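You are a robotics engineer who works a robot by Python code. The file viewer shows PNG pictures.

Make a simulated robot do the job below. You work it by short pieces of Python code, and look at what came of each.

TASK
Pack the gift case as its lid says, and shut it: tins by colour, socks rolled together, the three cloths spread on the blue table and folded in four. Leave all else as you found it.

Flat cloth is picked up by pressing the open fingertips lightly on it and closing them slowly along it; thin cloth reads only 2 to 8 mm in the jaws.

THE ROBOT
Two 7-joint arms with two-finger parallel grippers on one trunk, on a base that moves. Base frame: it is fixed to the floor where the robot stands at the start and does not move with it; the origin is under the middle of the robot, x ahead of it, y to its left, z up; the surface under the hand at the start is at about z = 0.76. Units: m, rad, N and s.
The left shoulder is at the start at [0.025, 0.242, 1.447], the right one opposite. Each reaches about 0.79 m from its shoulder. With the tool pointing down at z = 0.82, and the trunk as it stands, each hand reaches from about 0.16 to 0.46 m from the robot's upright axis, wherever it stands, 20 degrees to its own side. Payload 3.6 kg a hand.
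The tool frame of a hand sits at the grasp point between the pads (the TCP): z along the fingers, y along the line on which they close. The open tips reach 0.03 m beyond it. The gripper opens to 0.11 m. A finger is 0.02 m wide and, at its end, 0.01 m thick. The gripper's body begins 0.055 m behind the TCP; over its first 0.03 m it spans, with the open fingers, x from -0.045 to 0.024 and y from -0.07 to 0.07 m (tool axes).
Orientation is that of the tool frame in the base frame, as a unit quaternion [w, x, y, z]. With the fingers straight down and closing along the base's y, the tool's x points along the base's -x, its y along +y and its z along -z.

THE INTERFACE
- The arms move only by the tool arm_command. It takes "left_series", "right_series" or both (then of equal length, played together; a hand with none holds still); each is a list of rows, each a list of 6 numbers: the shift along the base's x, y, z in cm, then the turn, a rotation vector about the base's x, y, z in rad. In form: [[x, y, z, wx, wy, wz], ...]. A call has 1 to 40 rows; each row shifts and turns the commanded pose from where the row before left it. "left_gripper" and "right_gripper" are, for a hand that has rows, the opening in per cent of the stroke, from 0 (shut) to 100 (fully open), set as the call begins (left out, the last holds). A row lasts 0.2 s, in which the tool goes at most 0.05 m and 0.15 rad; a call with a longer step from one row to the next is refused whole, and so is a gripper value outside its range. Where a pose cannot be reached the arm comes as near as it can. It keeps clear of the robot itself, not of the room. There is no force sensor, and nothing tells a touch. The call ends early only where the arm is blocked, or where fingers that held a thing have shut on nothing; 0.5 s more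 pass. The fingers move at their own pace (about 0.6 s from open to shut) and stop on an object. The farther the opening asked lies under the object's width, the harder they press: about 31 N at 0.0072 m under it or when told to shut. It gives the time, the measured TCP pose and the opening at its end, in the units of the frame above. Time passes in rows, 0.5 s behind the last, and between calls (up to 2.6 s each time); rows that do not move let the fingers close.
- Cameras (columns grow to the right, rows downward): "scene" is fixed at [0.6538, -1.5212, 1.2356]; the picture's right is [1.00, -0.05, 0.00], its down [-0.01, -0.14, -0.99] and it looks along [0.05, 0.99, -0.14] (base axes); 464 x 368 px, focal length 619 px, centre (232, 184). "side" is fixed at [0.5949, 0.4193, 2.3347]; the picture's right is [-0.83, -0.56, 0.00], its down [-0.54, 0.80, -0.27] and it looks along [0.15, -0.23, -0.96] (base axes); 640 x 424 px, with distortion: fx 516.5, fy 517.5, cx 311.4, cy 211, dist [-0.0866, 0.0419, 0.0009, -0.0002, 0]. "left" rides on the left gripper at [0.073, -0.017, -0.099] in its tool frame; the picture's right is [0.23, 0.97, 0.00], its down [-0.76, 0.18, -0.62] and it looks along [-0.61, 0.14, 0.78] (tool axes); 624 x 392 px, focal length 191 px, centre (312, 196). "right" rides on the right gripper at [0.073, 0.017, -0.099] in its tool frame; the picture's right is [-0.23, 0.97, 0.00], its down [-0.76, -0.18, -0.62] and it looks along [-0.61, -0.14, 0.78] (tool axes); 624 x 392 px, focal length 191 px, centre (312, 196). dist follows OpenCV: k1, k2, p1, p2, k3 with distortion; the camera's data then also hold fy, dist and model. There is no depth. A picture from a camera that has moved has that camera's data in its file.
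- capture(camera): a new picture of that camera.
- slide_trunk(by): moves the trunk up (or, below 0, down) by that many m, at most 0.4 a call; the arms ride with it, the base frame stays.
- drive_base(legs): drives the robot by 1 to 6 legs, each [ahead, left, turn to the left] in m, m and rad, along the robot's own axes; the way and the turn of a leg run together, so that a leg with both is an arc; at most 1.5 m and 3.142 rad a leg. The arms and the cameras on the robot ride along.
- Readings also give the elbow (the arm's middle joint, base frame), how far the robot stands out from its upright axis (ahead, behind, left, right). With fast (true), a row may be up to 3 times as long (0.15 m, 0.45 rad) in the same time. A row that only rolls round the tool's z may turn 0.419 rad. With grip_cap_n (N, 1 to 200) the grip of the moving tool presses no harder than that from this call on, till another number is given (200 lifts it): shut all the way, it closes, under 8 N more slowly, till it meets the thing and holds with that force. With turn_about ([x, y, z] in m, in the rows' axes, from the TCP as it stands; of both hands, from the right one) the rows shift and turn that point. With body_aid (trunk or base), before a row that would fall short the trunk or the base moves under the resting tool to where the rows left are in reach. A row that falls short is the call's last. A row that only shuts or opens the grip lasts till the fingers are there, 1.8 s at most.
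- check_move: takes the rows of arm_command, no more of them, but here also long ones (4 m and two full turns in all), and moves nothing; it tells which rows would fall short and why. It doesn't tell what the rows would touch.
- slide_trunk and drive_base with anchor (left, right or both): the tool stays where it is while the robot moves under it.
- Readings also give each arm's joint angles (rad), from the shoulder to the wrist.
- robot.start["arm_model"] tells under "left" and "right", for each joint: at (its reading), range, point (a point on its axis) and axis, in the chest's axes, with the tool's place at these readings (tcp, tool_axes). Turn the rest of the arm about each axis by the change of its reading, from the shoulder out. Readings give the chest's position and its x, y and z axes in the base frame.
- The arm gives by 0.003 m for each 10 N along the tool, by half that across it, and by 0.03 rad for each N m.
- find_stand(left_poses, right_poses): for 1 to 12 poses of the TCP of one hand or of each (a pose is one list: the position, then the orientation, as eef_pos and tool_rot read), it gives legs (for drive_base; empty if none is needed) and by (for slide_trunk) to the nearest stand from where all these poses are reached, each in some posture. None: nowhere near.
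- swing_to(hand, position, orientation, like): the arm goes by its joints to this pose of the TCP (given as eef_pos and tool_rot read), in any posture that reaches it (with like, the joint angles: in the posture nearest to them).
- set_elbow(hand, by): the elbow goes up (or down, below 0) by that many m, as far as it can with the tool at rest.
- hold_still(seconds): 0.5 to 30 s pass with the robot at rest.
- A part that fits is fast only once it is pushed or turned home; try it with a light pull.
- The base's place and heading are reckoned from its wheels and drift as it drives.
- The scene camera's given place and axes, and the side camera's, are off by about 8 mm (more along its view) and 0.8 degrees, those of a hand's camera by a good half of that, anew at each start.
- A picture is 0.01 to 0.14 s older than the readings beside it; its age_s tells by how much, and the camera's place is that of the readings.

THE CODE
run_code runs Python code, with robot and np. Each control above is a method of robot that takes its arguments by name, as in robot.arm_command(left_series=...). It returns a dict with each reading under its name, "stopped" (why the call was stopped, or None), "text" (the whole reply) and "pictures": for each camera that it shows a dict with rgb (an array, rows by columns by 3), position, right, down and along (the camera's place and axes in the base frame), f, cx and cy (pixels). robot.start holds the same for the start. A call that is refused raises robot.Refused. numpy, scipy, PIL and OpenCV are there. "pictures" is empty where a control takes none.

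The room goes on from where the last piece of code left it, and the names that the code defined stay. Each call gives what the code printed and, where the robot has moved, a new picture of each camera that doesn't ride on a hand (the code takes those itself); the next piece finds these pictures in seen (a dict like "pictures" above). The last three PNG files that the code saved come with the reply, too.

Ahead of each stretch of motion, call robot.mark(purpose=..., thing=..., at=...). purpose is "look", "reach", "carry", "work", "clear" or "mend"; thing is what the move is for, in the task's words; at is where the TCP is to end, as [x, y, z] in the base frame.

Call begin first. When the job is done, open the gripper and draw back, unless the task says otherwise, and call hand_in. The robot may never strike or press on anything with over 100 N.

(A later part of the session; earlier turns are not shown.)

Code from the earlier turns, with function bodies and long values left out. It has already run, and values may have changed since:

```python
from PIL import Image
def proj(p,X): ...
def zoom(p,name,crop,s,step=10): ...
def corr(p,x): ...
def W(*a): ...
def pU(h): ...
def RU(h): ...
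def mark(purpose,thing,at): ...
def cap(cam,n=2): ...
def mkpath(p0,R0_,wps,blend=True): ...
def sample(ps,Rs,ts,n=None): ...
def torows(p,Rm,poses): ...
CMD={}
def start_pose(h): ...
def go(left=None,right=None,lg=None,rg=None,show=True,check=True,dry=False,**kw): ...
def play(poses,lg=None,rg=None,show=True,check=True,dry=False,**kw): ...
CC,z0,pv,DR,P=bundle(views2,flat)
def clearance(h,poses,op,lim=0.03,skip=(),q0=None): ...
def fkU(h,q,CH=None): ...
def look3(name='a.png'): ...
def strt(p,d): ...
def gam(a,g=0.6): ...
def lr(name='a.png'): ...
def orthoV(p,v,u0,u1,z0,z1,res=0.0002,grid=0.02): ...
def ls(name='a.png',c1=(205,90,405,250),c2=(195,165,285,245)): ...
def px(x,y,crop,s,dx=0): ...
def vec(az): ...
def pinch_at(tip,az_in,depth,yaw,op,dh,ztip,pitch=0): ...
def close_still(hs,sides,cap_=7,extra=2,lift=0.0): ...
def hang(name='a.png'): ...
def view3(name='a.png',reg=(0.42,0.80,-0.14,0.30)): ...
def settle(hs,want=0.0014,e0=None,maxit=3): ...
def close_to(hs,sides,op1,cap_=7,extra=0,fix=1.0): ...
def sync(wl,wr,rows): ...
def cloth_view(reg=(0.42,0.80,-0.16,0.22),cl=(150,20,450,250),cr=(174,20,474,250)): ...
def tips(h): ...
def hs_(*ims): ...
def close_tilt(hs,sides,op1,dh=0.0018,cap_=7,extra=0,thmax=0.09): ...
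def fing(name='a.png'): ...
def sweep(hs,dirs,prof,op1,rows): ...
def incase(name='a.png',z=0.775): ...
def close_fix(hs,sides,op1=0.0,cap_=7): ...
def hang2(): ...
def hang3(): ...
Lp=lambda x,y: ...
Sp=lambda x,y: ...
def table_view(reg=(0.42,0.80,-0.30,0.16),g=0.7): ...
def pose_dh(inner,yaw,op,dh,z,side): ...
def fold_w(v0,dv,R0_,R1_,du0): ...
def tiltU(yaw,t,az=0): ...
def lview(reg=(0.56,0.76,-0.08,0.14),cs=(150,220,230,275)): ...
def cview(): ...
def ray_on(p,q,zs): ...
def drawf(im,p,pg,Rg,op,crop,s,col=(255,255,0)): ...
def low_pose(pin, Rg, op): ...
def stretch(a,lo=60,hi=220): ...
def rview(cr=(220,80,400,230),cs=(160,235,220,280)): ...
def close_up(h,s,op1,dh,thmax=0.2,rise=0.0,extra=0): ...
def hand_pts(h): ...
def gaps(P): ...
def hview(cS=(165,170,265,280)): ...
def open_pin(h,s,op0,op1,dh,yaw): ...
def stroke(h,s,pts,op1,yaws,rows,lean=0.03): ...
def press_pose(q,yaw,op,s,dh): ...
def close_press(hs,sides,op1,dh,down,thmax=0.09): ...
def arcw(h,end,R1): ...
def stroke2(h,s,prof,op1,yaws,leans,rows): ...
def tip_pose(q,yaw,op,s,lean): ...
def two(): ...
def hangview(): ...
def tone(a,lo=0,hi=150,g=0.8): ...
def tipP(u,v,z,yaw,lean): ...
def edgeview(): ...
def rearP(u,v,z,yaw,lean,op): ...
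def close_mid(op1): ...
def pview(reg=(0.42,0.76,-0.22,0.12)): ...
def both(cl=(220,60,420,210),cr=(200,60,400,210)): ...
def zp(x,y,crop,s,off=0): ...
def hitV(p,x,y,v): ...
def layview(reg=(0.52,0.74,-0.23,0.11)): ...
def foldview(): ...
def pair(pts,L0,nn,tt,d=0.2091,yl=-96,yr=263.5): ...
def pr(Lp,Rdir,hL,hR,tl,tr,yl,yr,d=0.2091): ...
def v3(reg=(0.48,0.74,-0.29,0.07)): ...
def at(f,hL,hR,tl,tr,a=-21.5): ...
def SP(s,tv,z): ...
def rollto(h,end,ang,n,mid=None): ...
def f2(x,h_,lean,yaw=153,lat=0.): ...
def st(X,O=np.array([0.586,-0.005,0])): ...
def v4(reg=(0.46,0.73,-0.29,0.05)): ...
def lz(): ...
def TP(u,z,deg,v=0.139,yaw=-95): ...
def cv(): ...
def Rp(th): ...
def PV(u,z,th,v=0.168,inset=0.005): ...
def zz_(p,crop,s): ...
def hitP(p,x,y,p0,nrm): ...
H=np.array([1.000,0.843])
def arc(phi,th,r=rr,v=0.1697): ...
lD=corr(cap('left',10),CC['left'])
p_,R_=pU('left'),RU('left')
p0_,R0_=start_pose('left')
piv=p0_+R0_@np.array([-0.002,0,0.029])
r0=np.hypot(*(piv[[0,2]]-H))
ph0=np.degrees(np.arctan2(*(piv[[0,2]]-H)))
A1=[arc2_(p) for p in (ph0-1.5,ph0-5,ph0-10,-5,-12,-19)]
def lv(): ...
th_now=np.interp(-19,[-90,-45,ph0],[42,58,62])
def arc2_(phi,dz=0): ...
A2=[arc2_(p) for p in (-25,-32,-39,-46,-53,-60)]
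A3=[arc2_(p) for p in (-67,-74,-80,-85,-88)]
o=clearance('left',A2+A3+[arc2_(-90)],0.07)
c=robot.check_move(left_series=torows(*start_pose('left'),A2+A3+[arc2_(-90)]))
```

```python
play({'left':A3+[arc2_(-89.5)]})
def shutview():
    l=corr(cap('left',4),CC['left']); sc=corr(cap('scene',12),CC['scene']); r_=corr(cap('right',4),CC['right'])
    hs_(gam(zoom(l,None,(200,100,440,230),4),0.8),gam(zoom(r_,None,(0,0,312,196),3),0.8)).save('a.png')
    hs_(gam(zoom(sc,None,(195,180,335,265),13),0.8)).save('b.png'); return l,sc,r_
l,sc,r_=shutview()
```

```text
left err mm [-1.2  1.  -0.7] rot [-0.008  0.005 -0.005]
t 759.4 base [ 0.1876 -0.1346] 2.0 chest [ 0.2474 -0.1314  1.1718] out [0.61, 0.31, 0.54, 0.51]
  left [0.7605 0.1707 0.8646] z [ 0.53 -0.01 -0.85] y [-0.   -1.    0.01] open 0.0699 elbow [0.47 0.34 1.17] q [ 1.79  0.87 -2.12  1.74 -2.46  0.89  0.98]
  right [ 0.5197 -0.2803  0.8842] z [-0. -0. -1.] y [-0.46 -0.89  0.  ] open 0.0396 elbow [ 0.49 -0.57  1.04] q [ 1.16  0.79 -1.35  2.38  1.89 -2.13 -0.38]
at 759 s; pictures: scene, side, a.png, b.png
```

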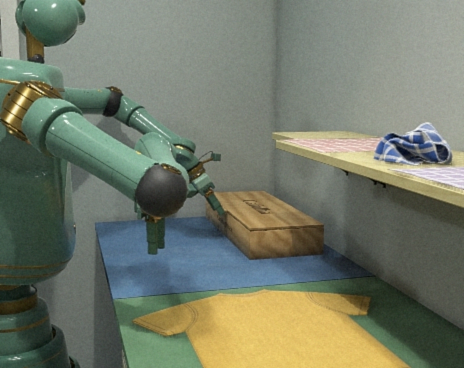

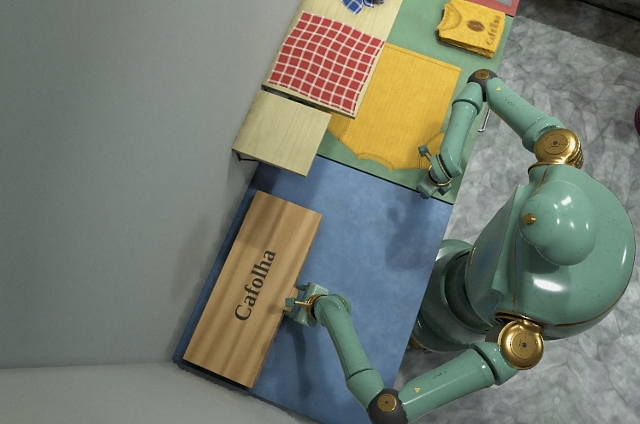

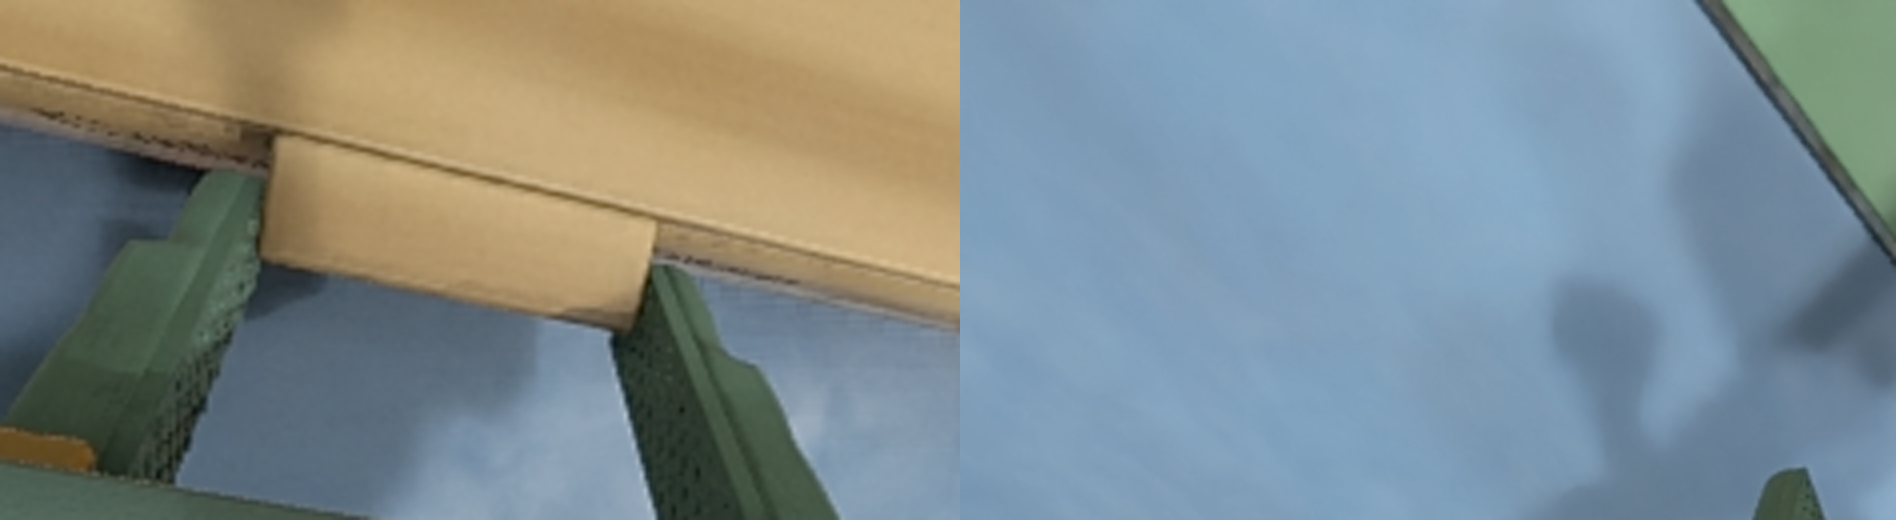

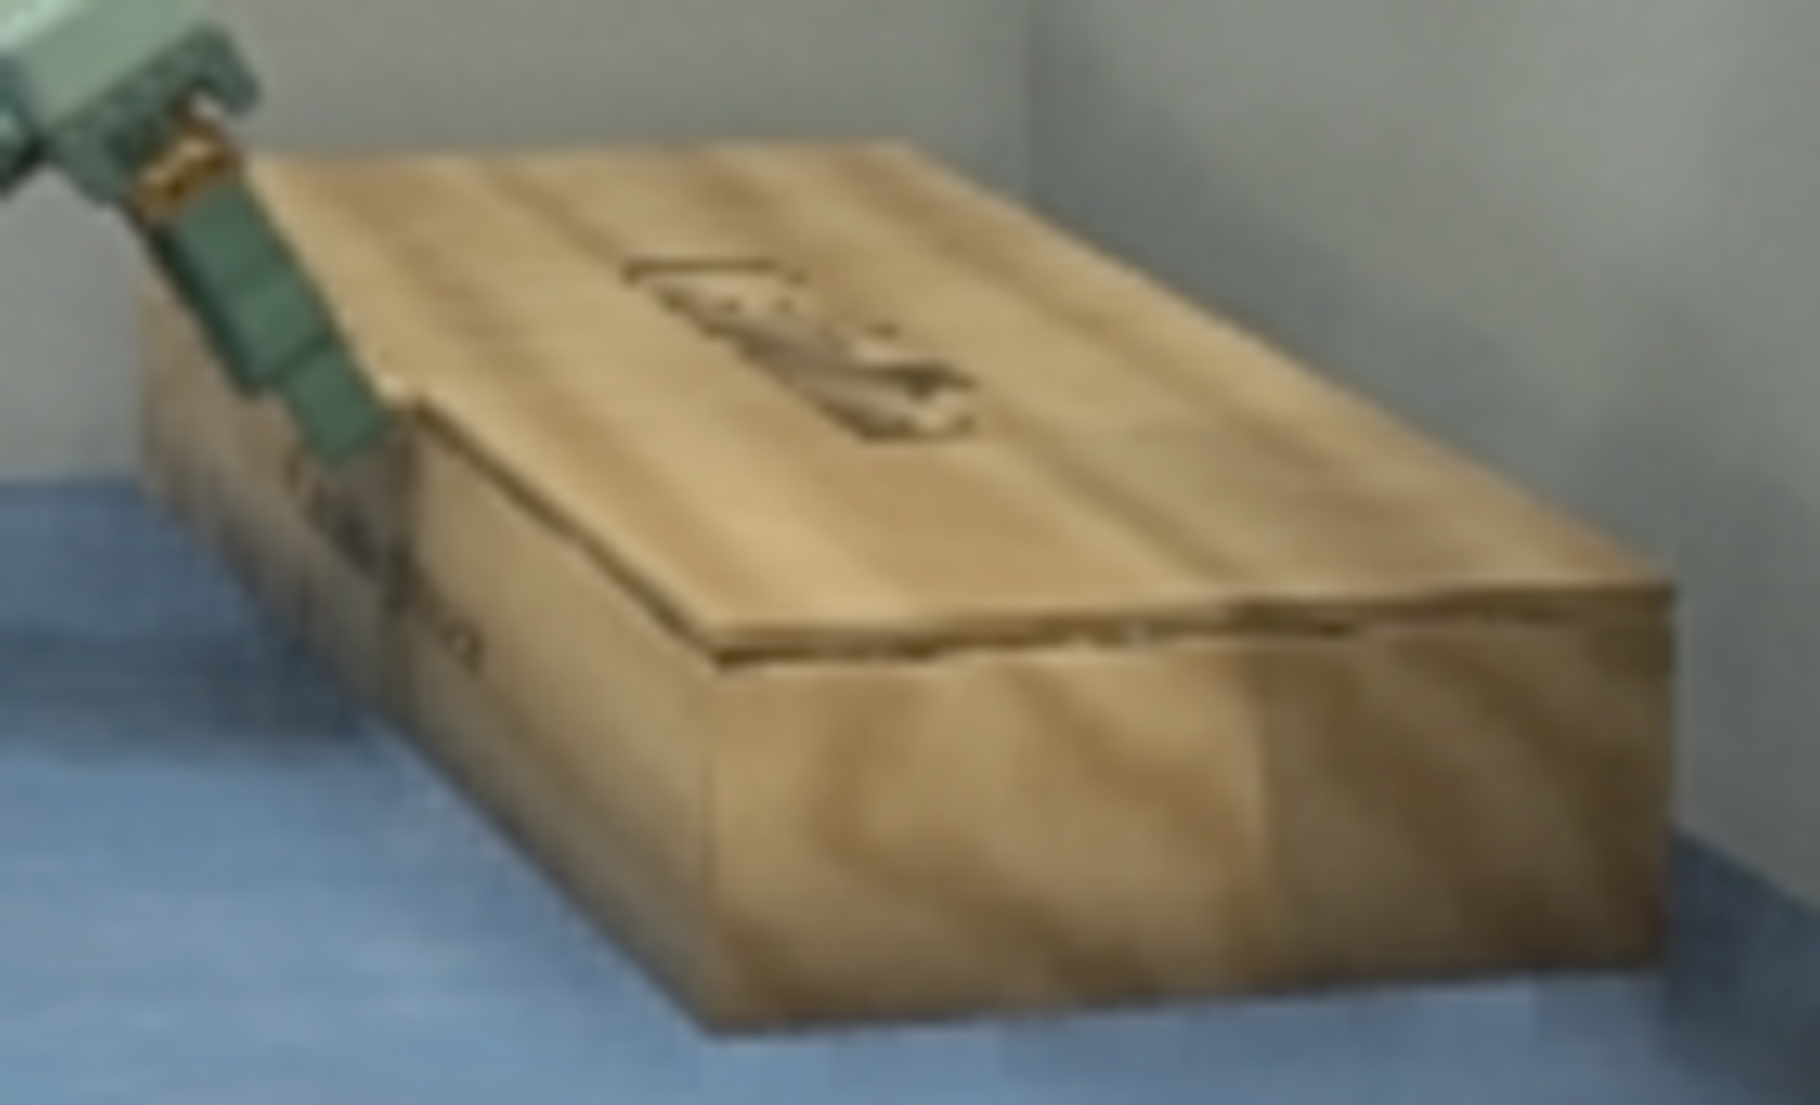

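```python
go(left=[(CMD['left'][0]+[0,0,-0.006],None,0.003)])
l,sc,r_=shutview()
```

```text
left err mm [-0.8  1.1  1.7] rot [-0.006 -0.    -0.006]
t 760.2 base [ 0.1876 -0.1346] 2.1 chest [ 0.2468 -0.1315  1.1719] out [0.61, 0.31, 0.54, 0.51]
  left [0.761  0.1708 0.861 ] z [ 0.53 -0.01 -0.85] y [-0.01 -1.    0.01] open 0.0699 elbow [0.47 0.34 1.16] q [ 1.78  0.87 -2.11  1.74 -2.47  0.88  0.99]
  right [ 0.5193 -0.2803  0.8843] z [-0. -0. -1.] y [-0.46 -0.89  0.  ] open 0.0396 elbow [ 0.49 -0.57  1.04] q [ 1.16  0.79 -1.35  2.38  1.89 -2.13 -0.38]
at 760 s; pictures: scene, side, a.png, b.png
```

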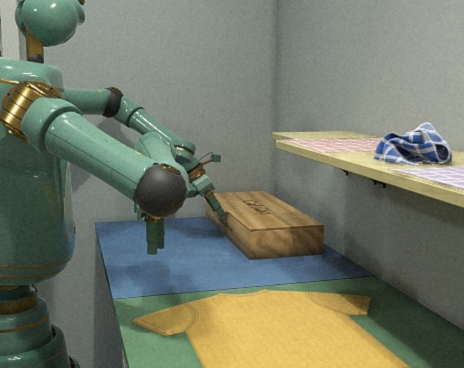

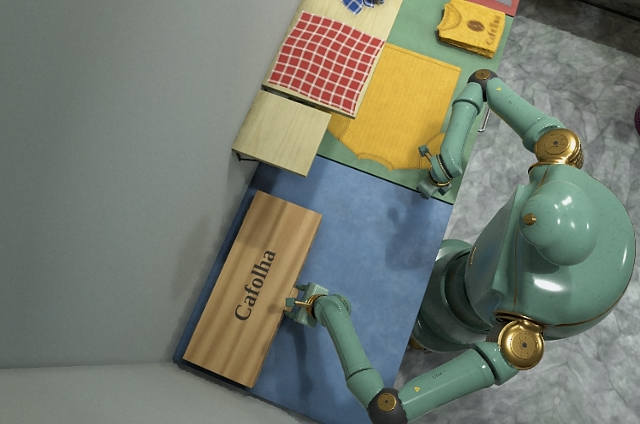

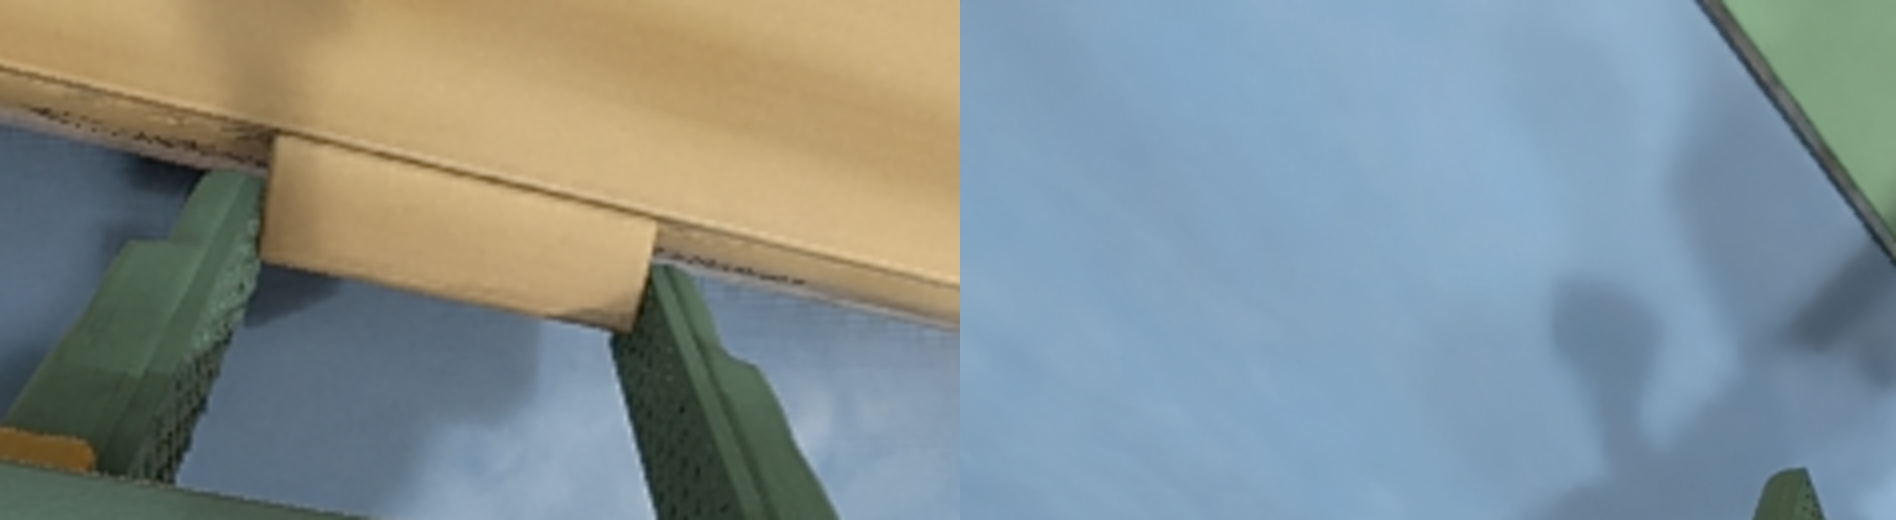

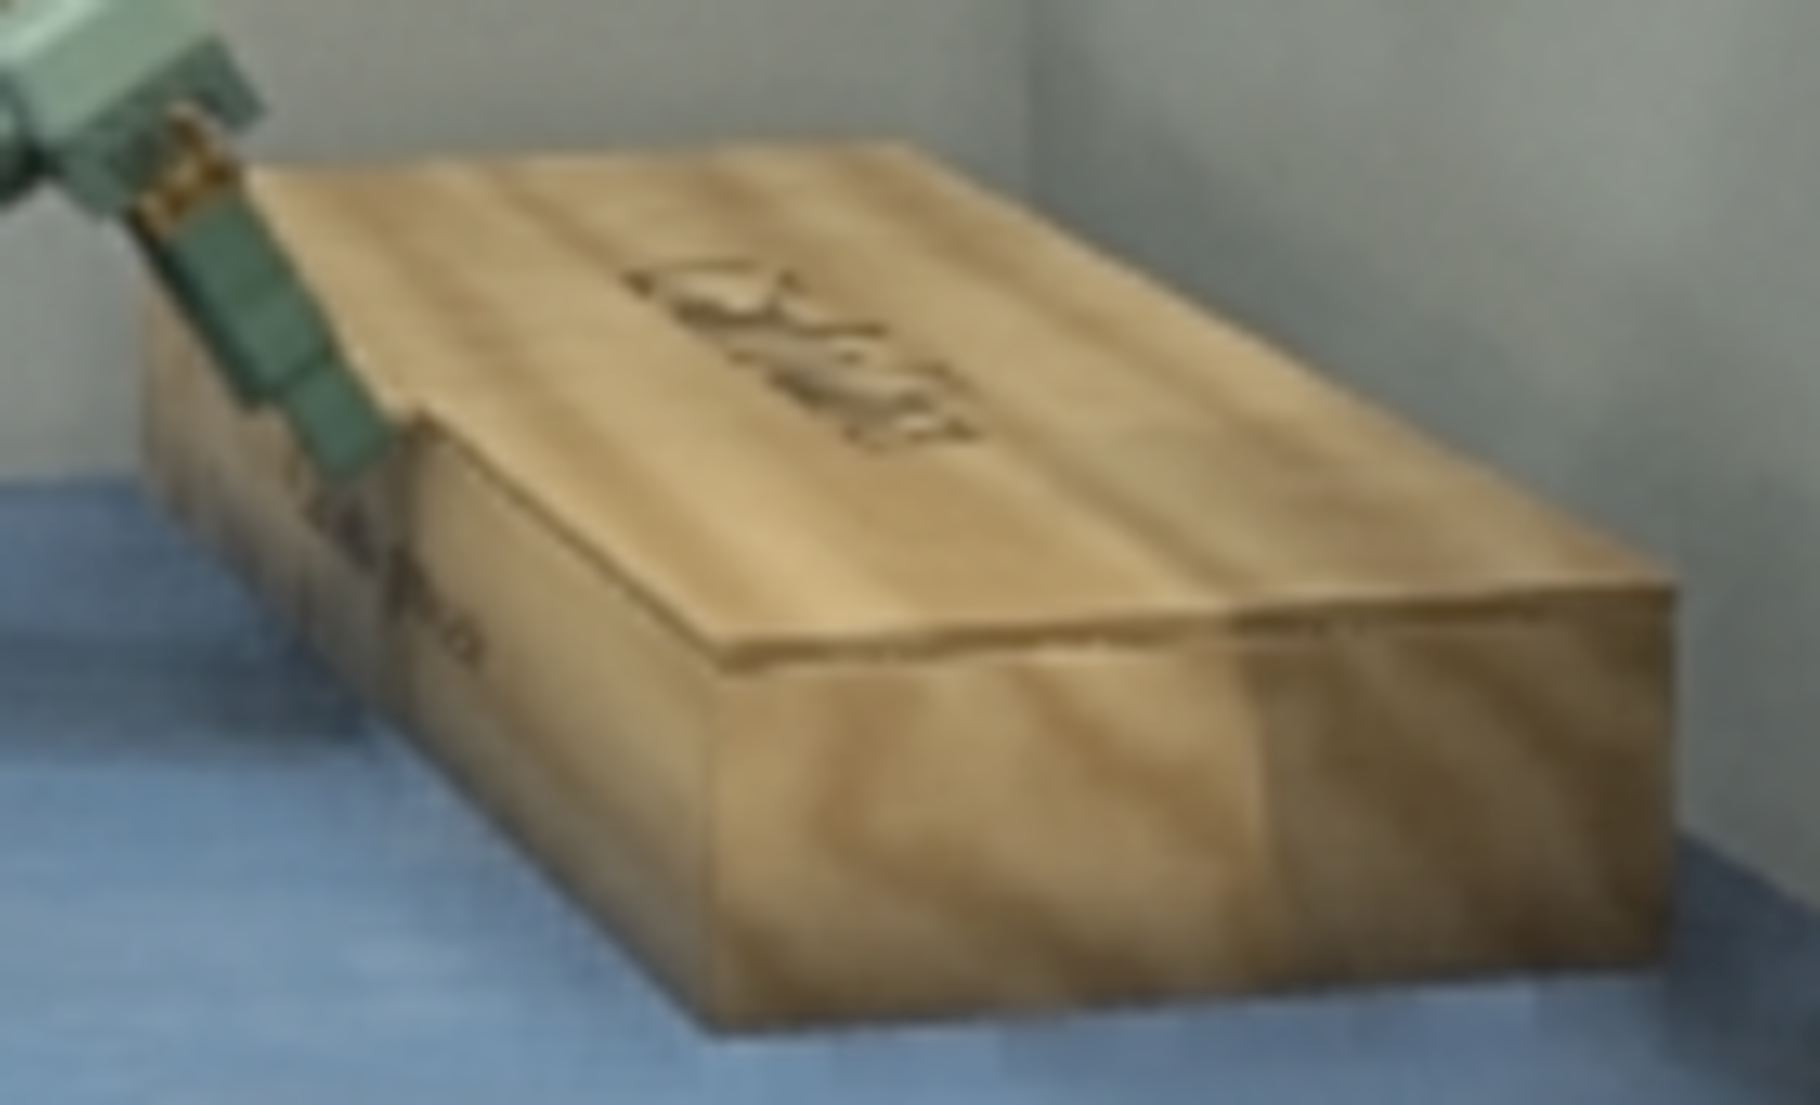

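```python
sc_pressed=sc
p0_,R0_=start_pose('left')
wl=[(p0_+[0,0,0.002],R0_,0.002,2),(p0_+[-0.025,0,0.028],R0_,0.02),([0.66,0.155,0.95],Rp(15),0.04)]
Pl=sample(*mkpath(p0_,R0_,wl)); o=clearance('left',Pl,0.1); print(max(x[2][3][1] for x in o))
mark('clear','lid',[0.66,0.155,0.95])
play({'left':Pl,'right':[start_pose('right')]*len(Pl)},lg=0.105,rg=0.105,grip_cap_n=200)
l,sc,r_=shutview()
sd=corr(cap('side',4),CC['side'])
hs_(gam(zoom(l,None,(0,0,624,392),2),0.8),gam(zoom(sd,None,(140,130,460,410),2),0.8)).save('a.png')
hs_(gam(zoom(sc_pressed,None,(240,215,330,245),10),0.8),gam(zoom(sc,None,(240,215,330,245),10),0.8)).save('c.png')
```

```text
left 7 rows; ik err 0.0 end q [ 2.12  0.98 -2.17  2.07 -2.11  1.29  0.71] elbow [0.43 0.36 1.23] {('caseF', 'hand'): (0.004, 0)}
0.36371990281206146
left err mm [-0.6  0.7 -0.5] rot [-0.002 -0.002  0.001]
right err mm [-0.  -0.3 -1. ] rot [-0.004  0.001 -0.002]
t 762.5 base [ 0.1876 -0.1346] 2.0 chest [ 0.2476 -0.1313  1.1709] out [0.55, 0.31, 0.56, 0.51]
  left [0.6594 0.1557 0.9495] z [ 0.26 -0.   -0.97] y [ 0. -1.  0.] open 0.1047 elbow [0.43 0.37 1.22] q [ 2.12  1.   -2.16  2.08 -2.12  1.3   0.71]
  right [ 0.52   -0.2803  0.884 ] z [-0. -0. -1.] y [-0.46 -0.89  0.  ] open 0.105 elbow [ 0.49 -0.57  1.04] q [ 1.16  0.79 -1.35  2.38  1.9  -2.14 -0.38]
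at 763 s; pictures: scene, side, b.png, a.png, c.png
```

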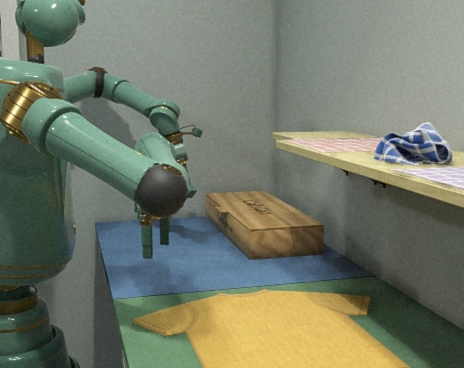

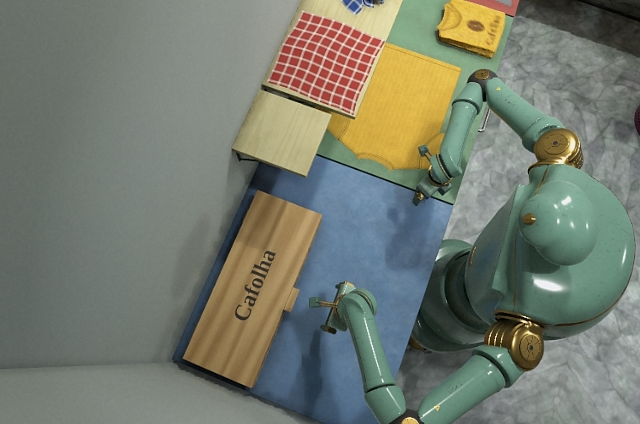

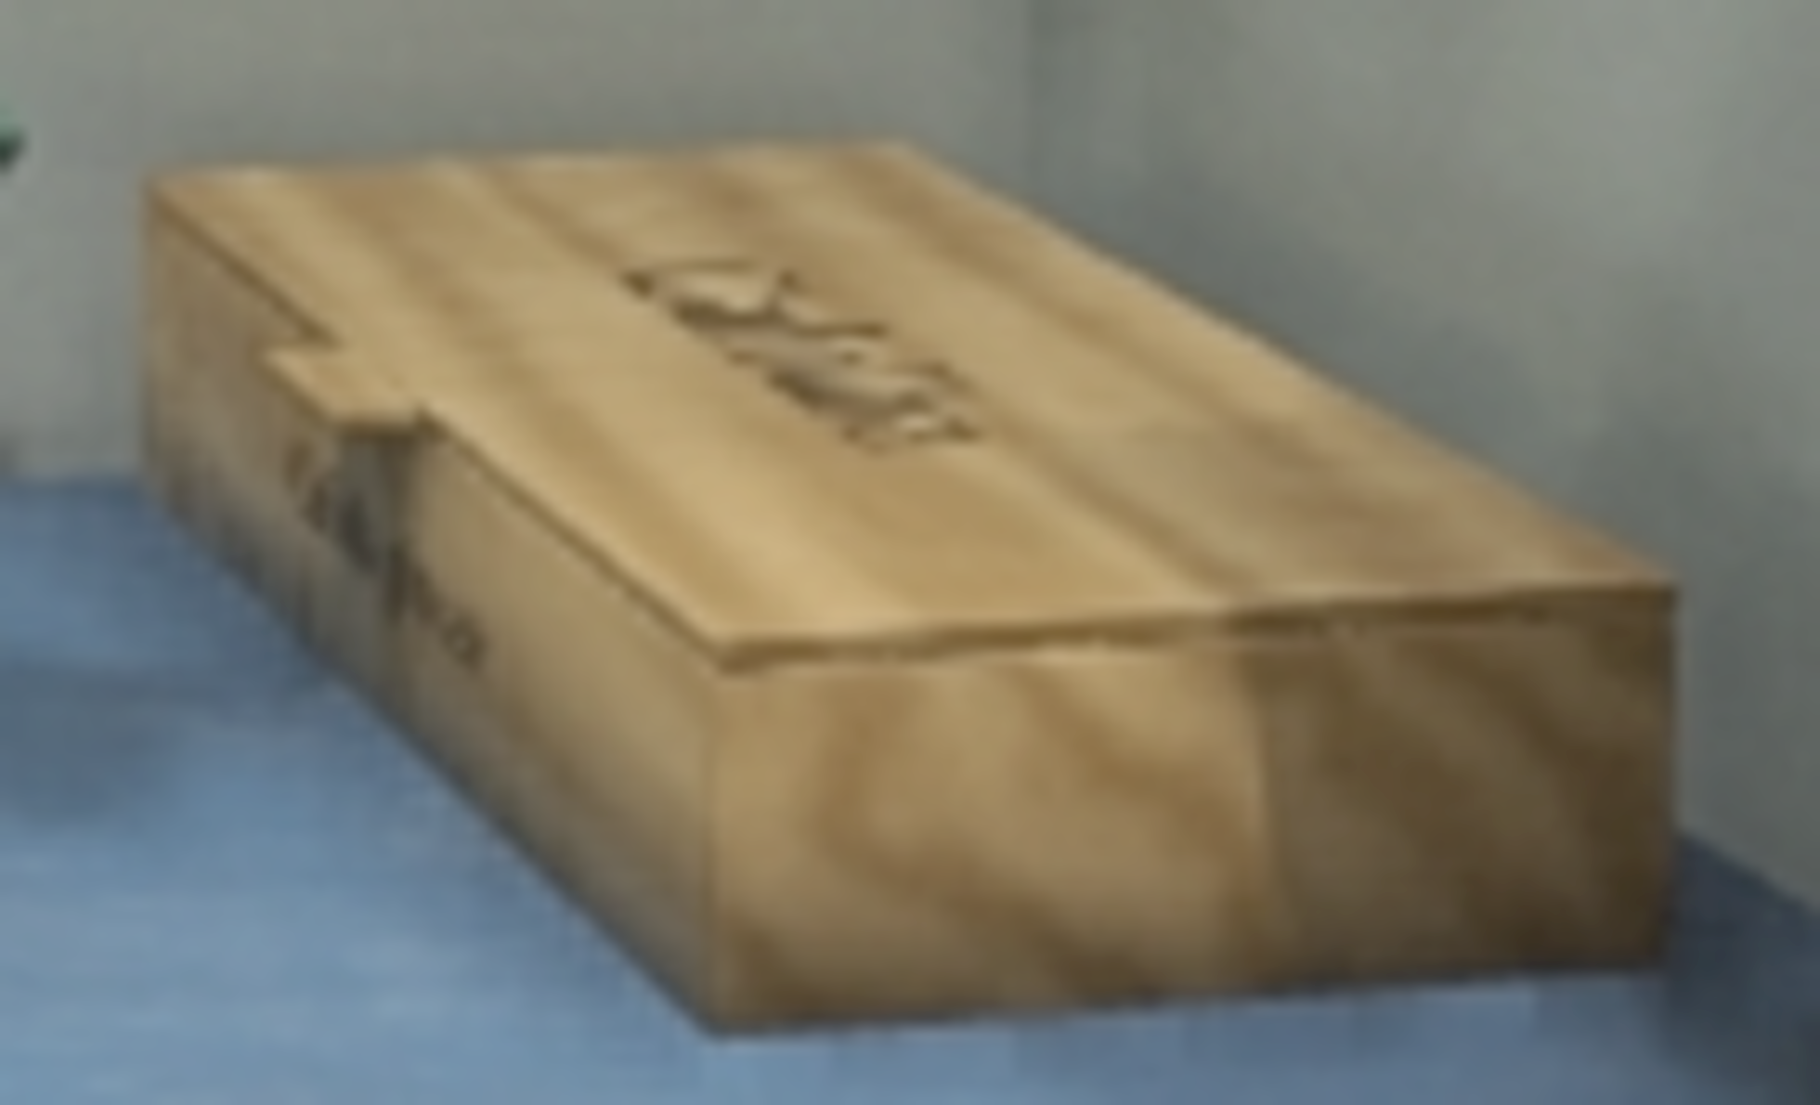

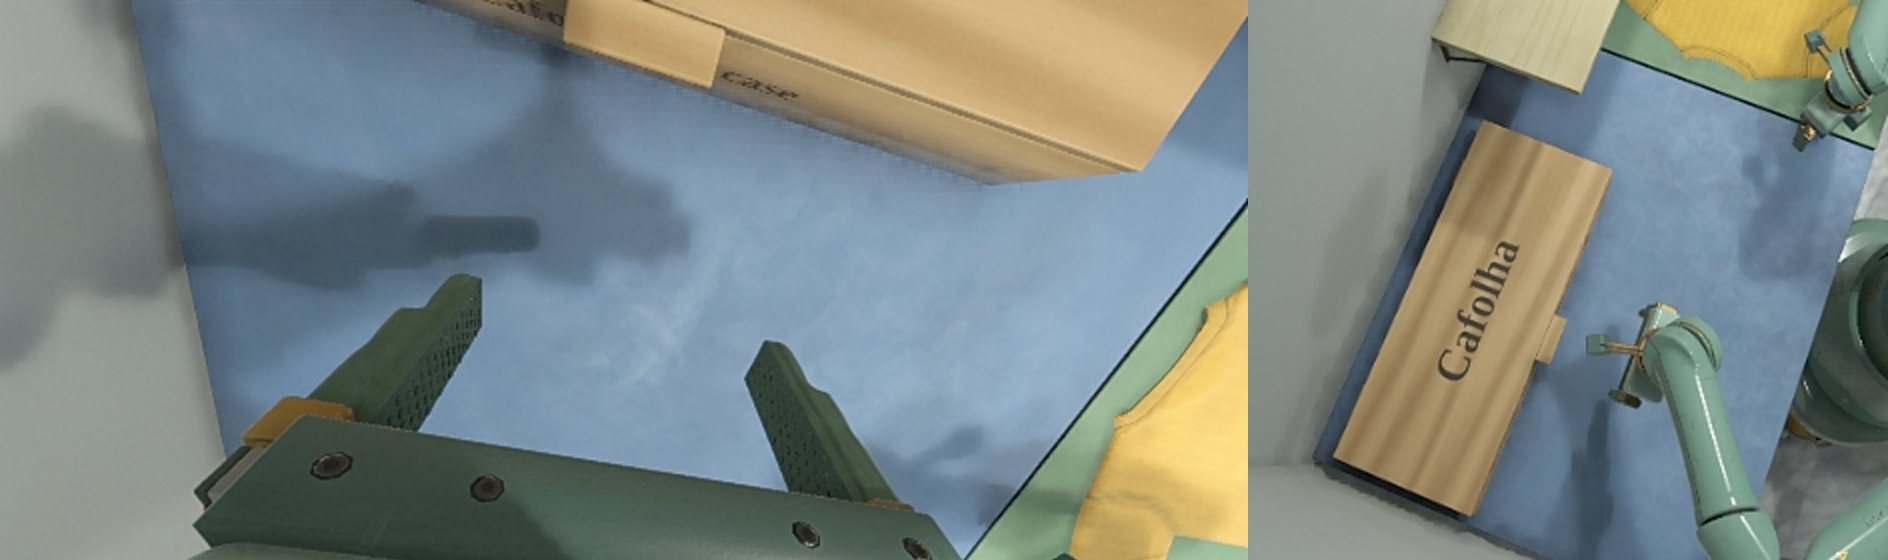

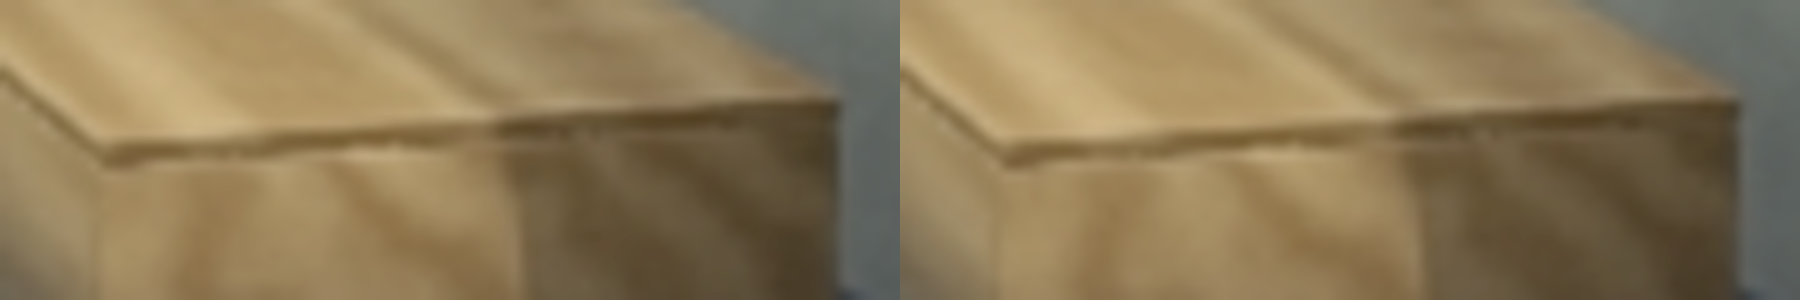

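```python
s0=robot.start['pictures']
a=np.hstack([s0['side']['rgb'],np.uint8(np.clip(sd['rgb'],0,255))]); b=np.hstack([s0['scene']['rgb'],np.uint8(np.clip(sc['rgb'],0,255))])
Image.fromarray(a).resize((1920,636),Image.LANCZOS).save('a.png'); Image.fromarray(b).resize((1856,736),Image.LANCZOS).save('b.png')
```

```text
at 763 s; pictures: a.png, b.png
```

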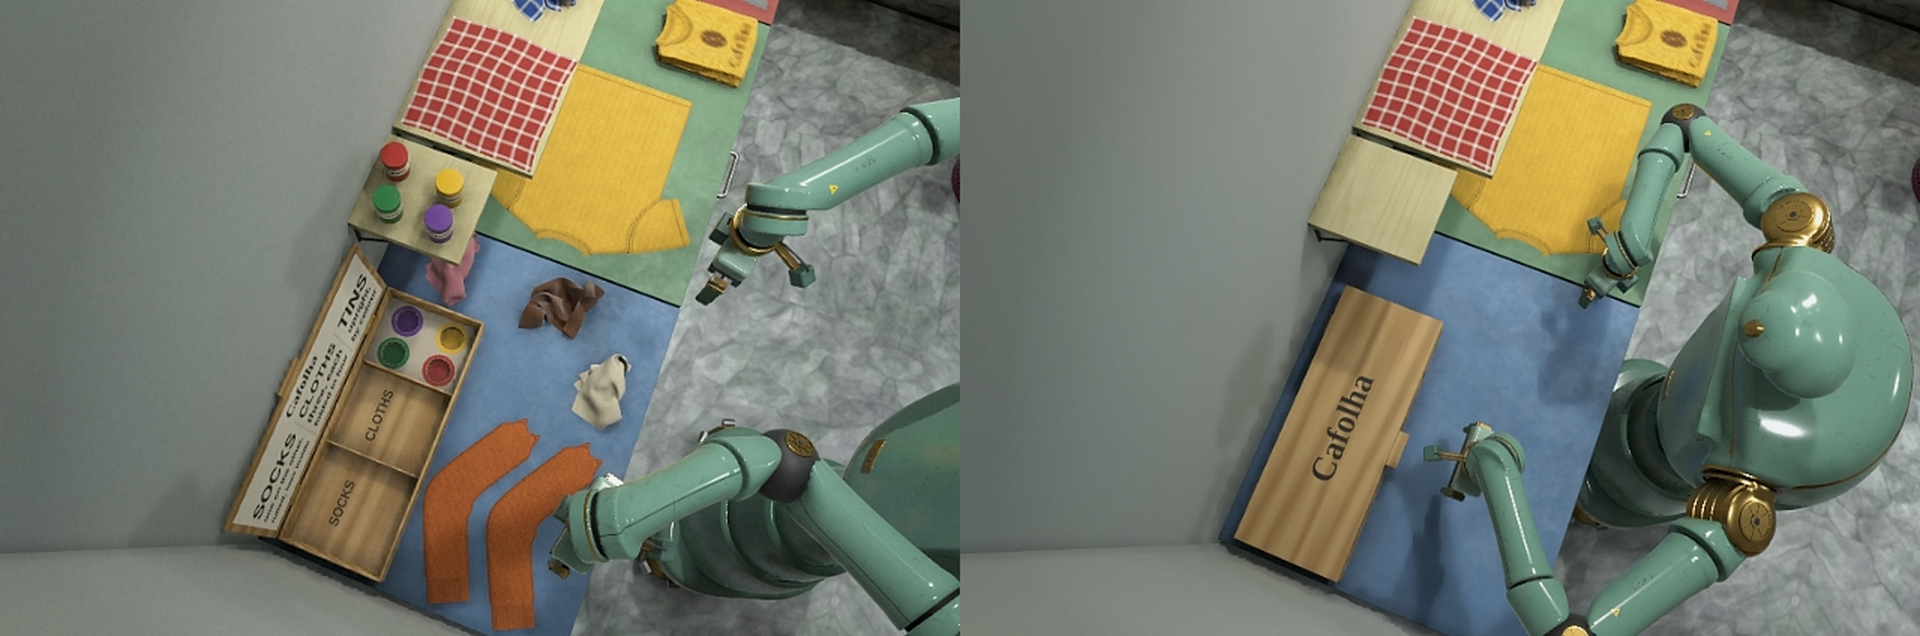

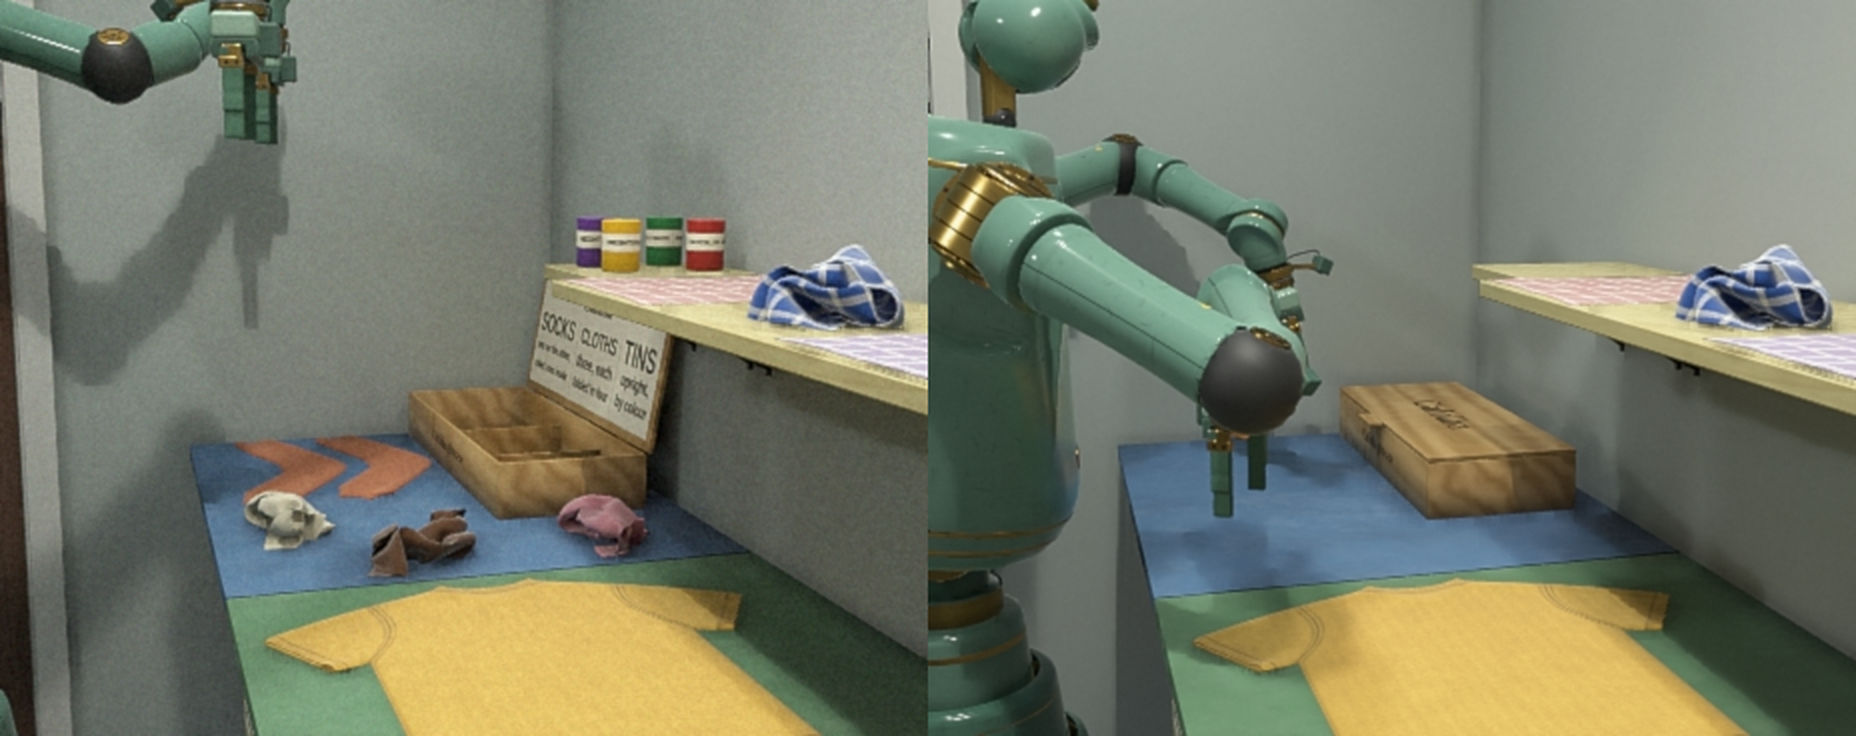

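Request:
hand_in()

```text
Handed in.
```

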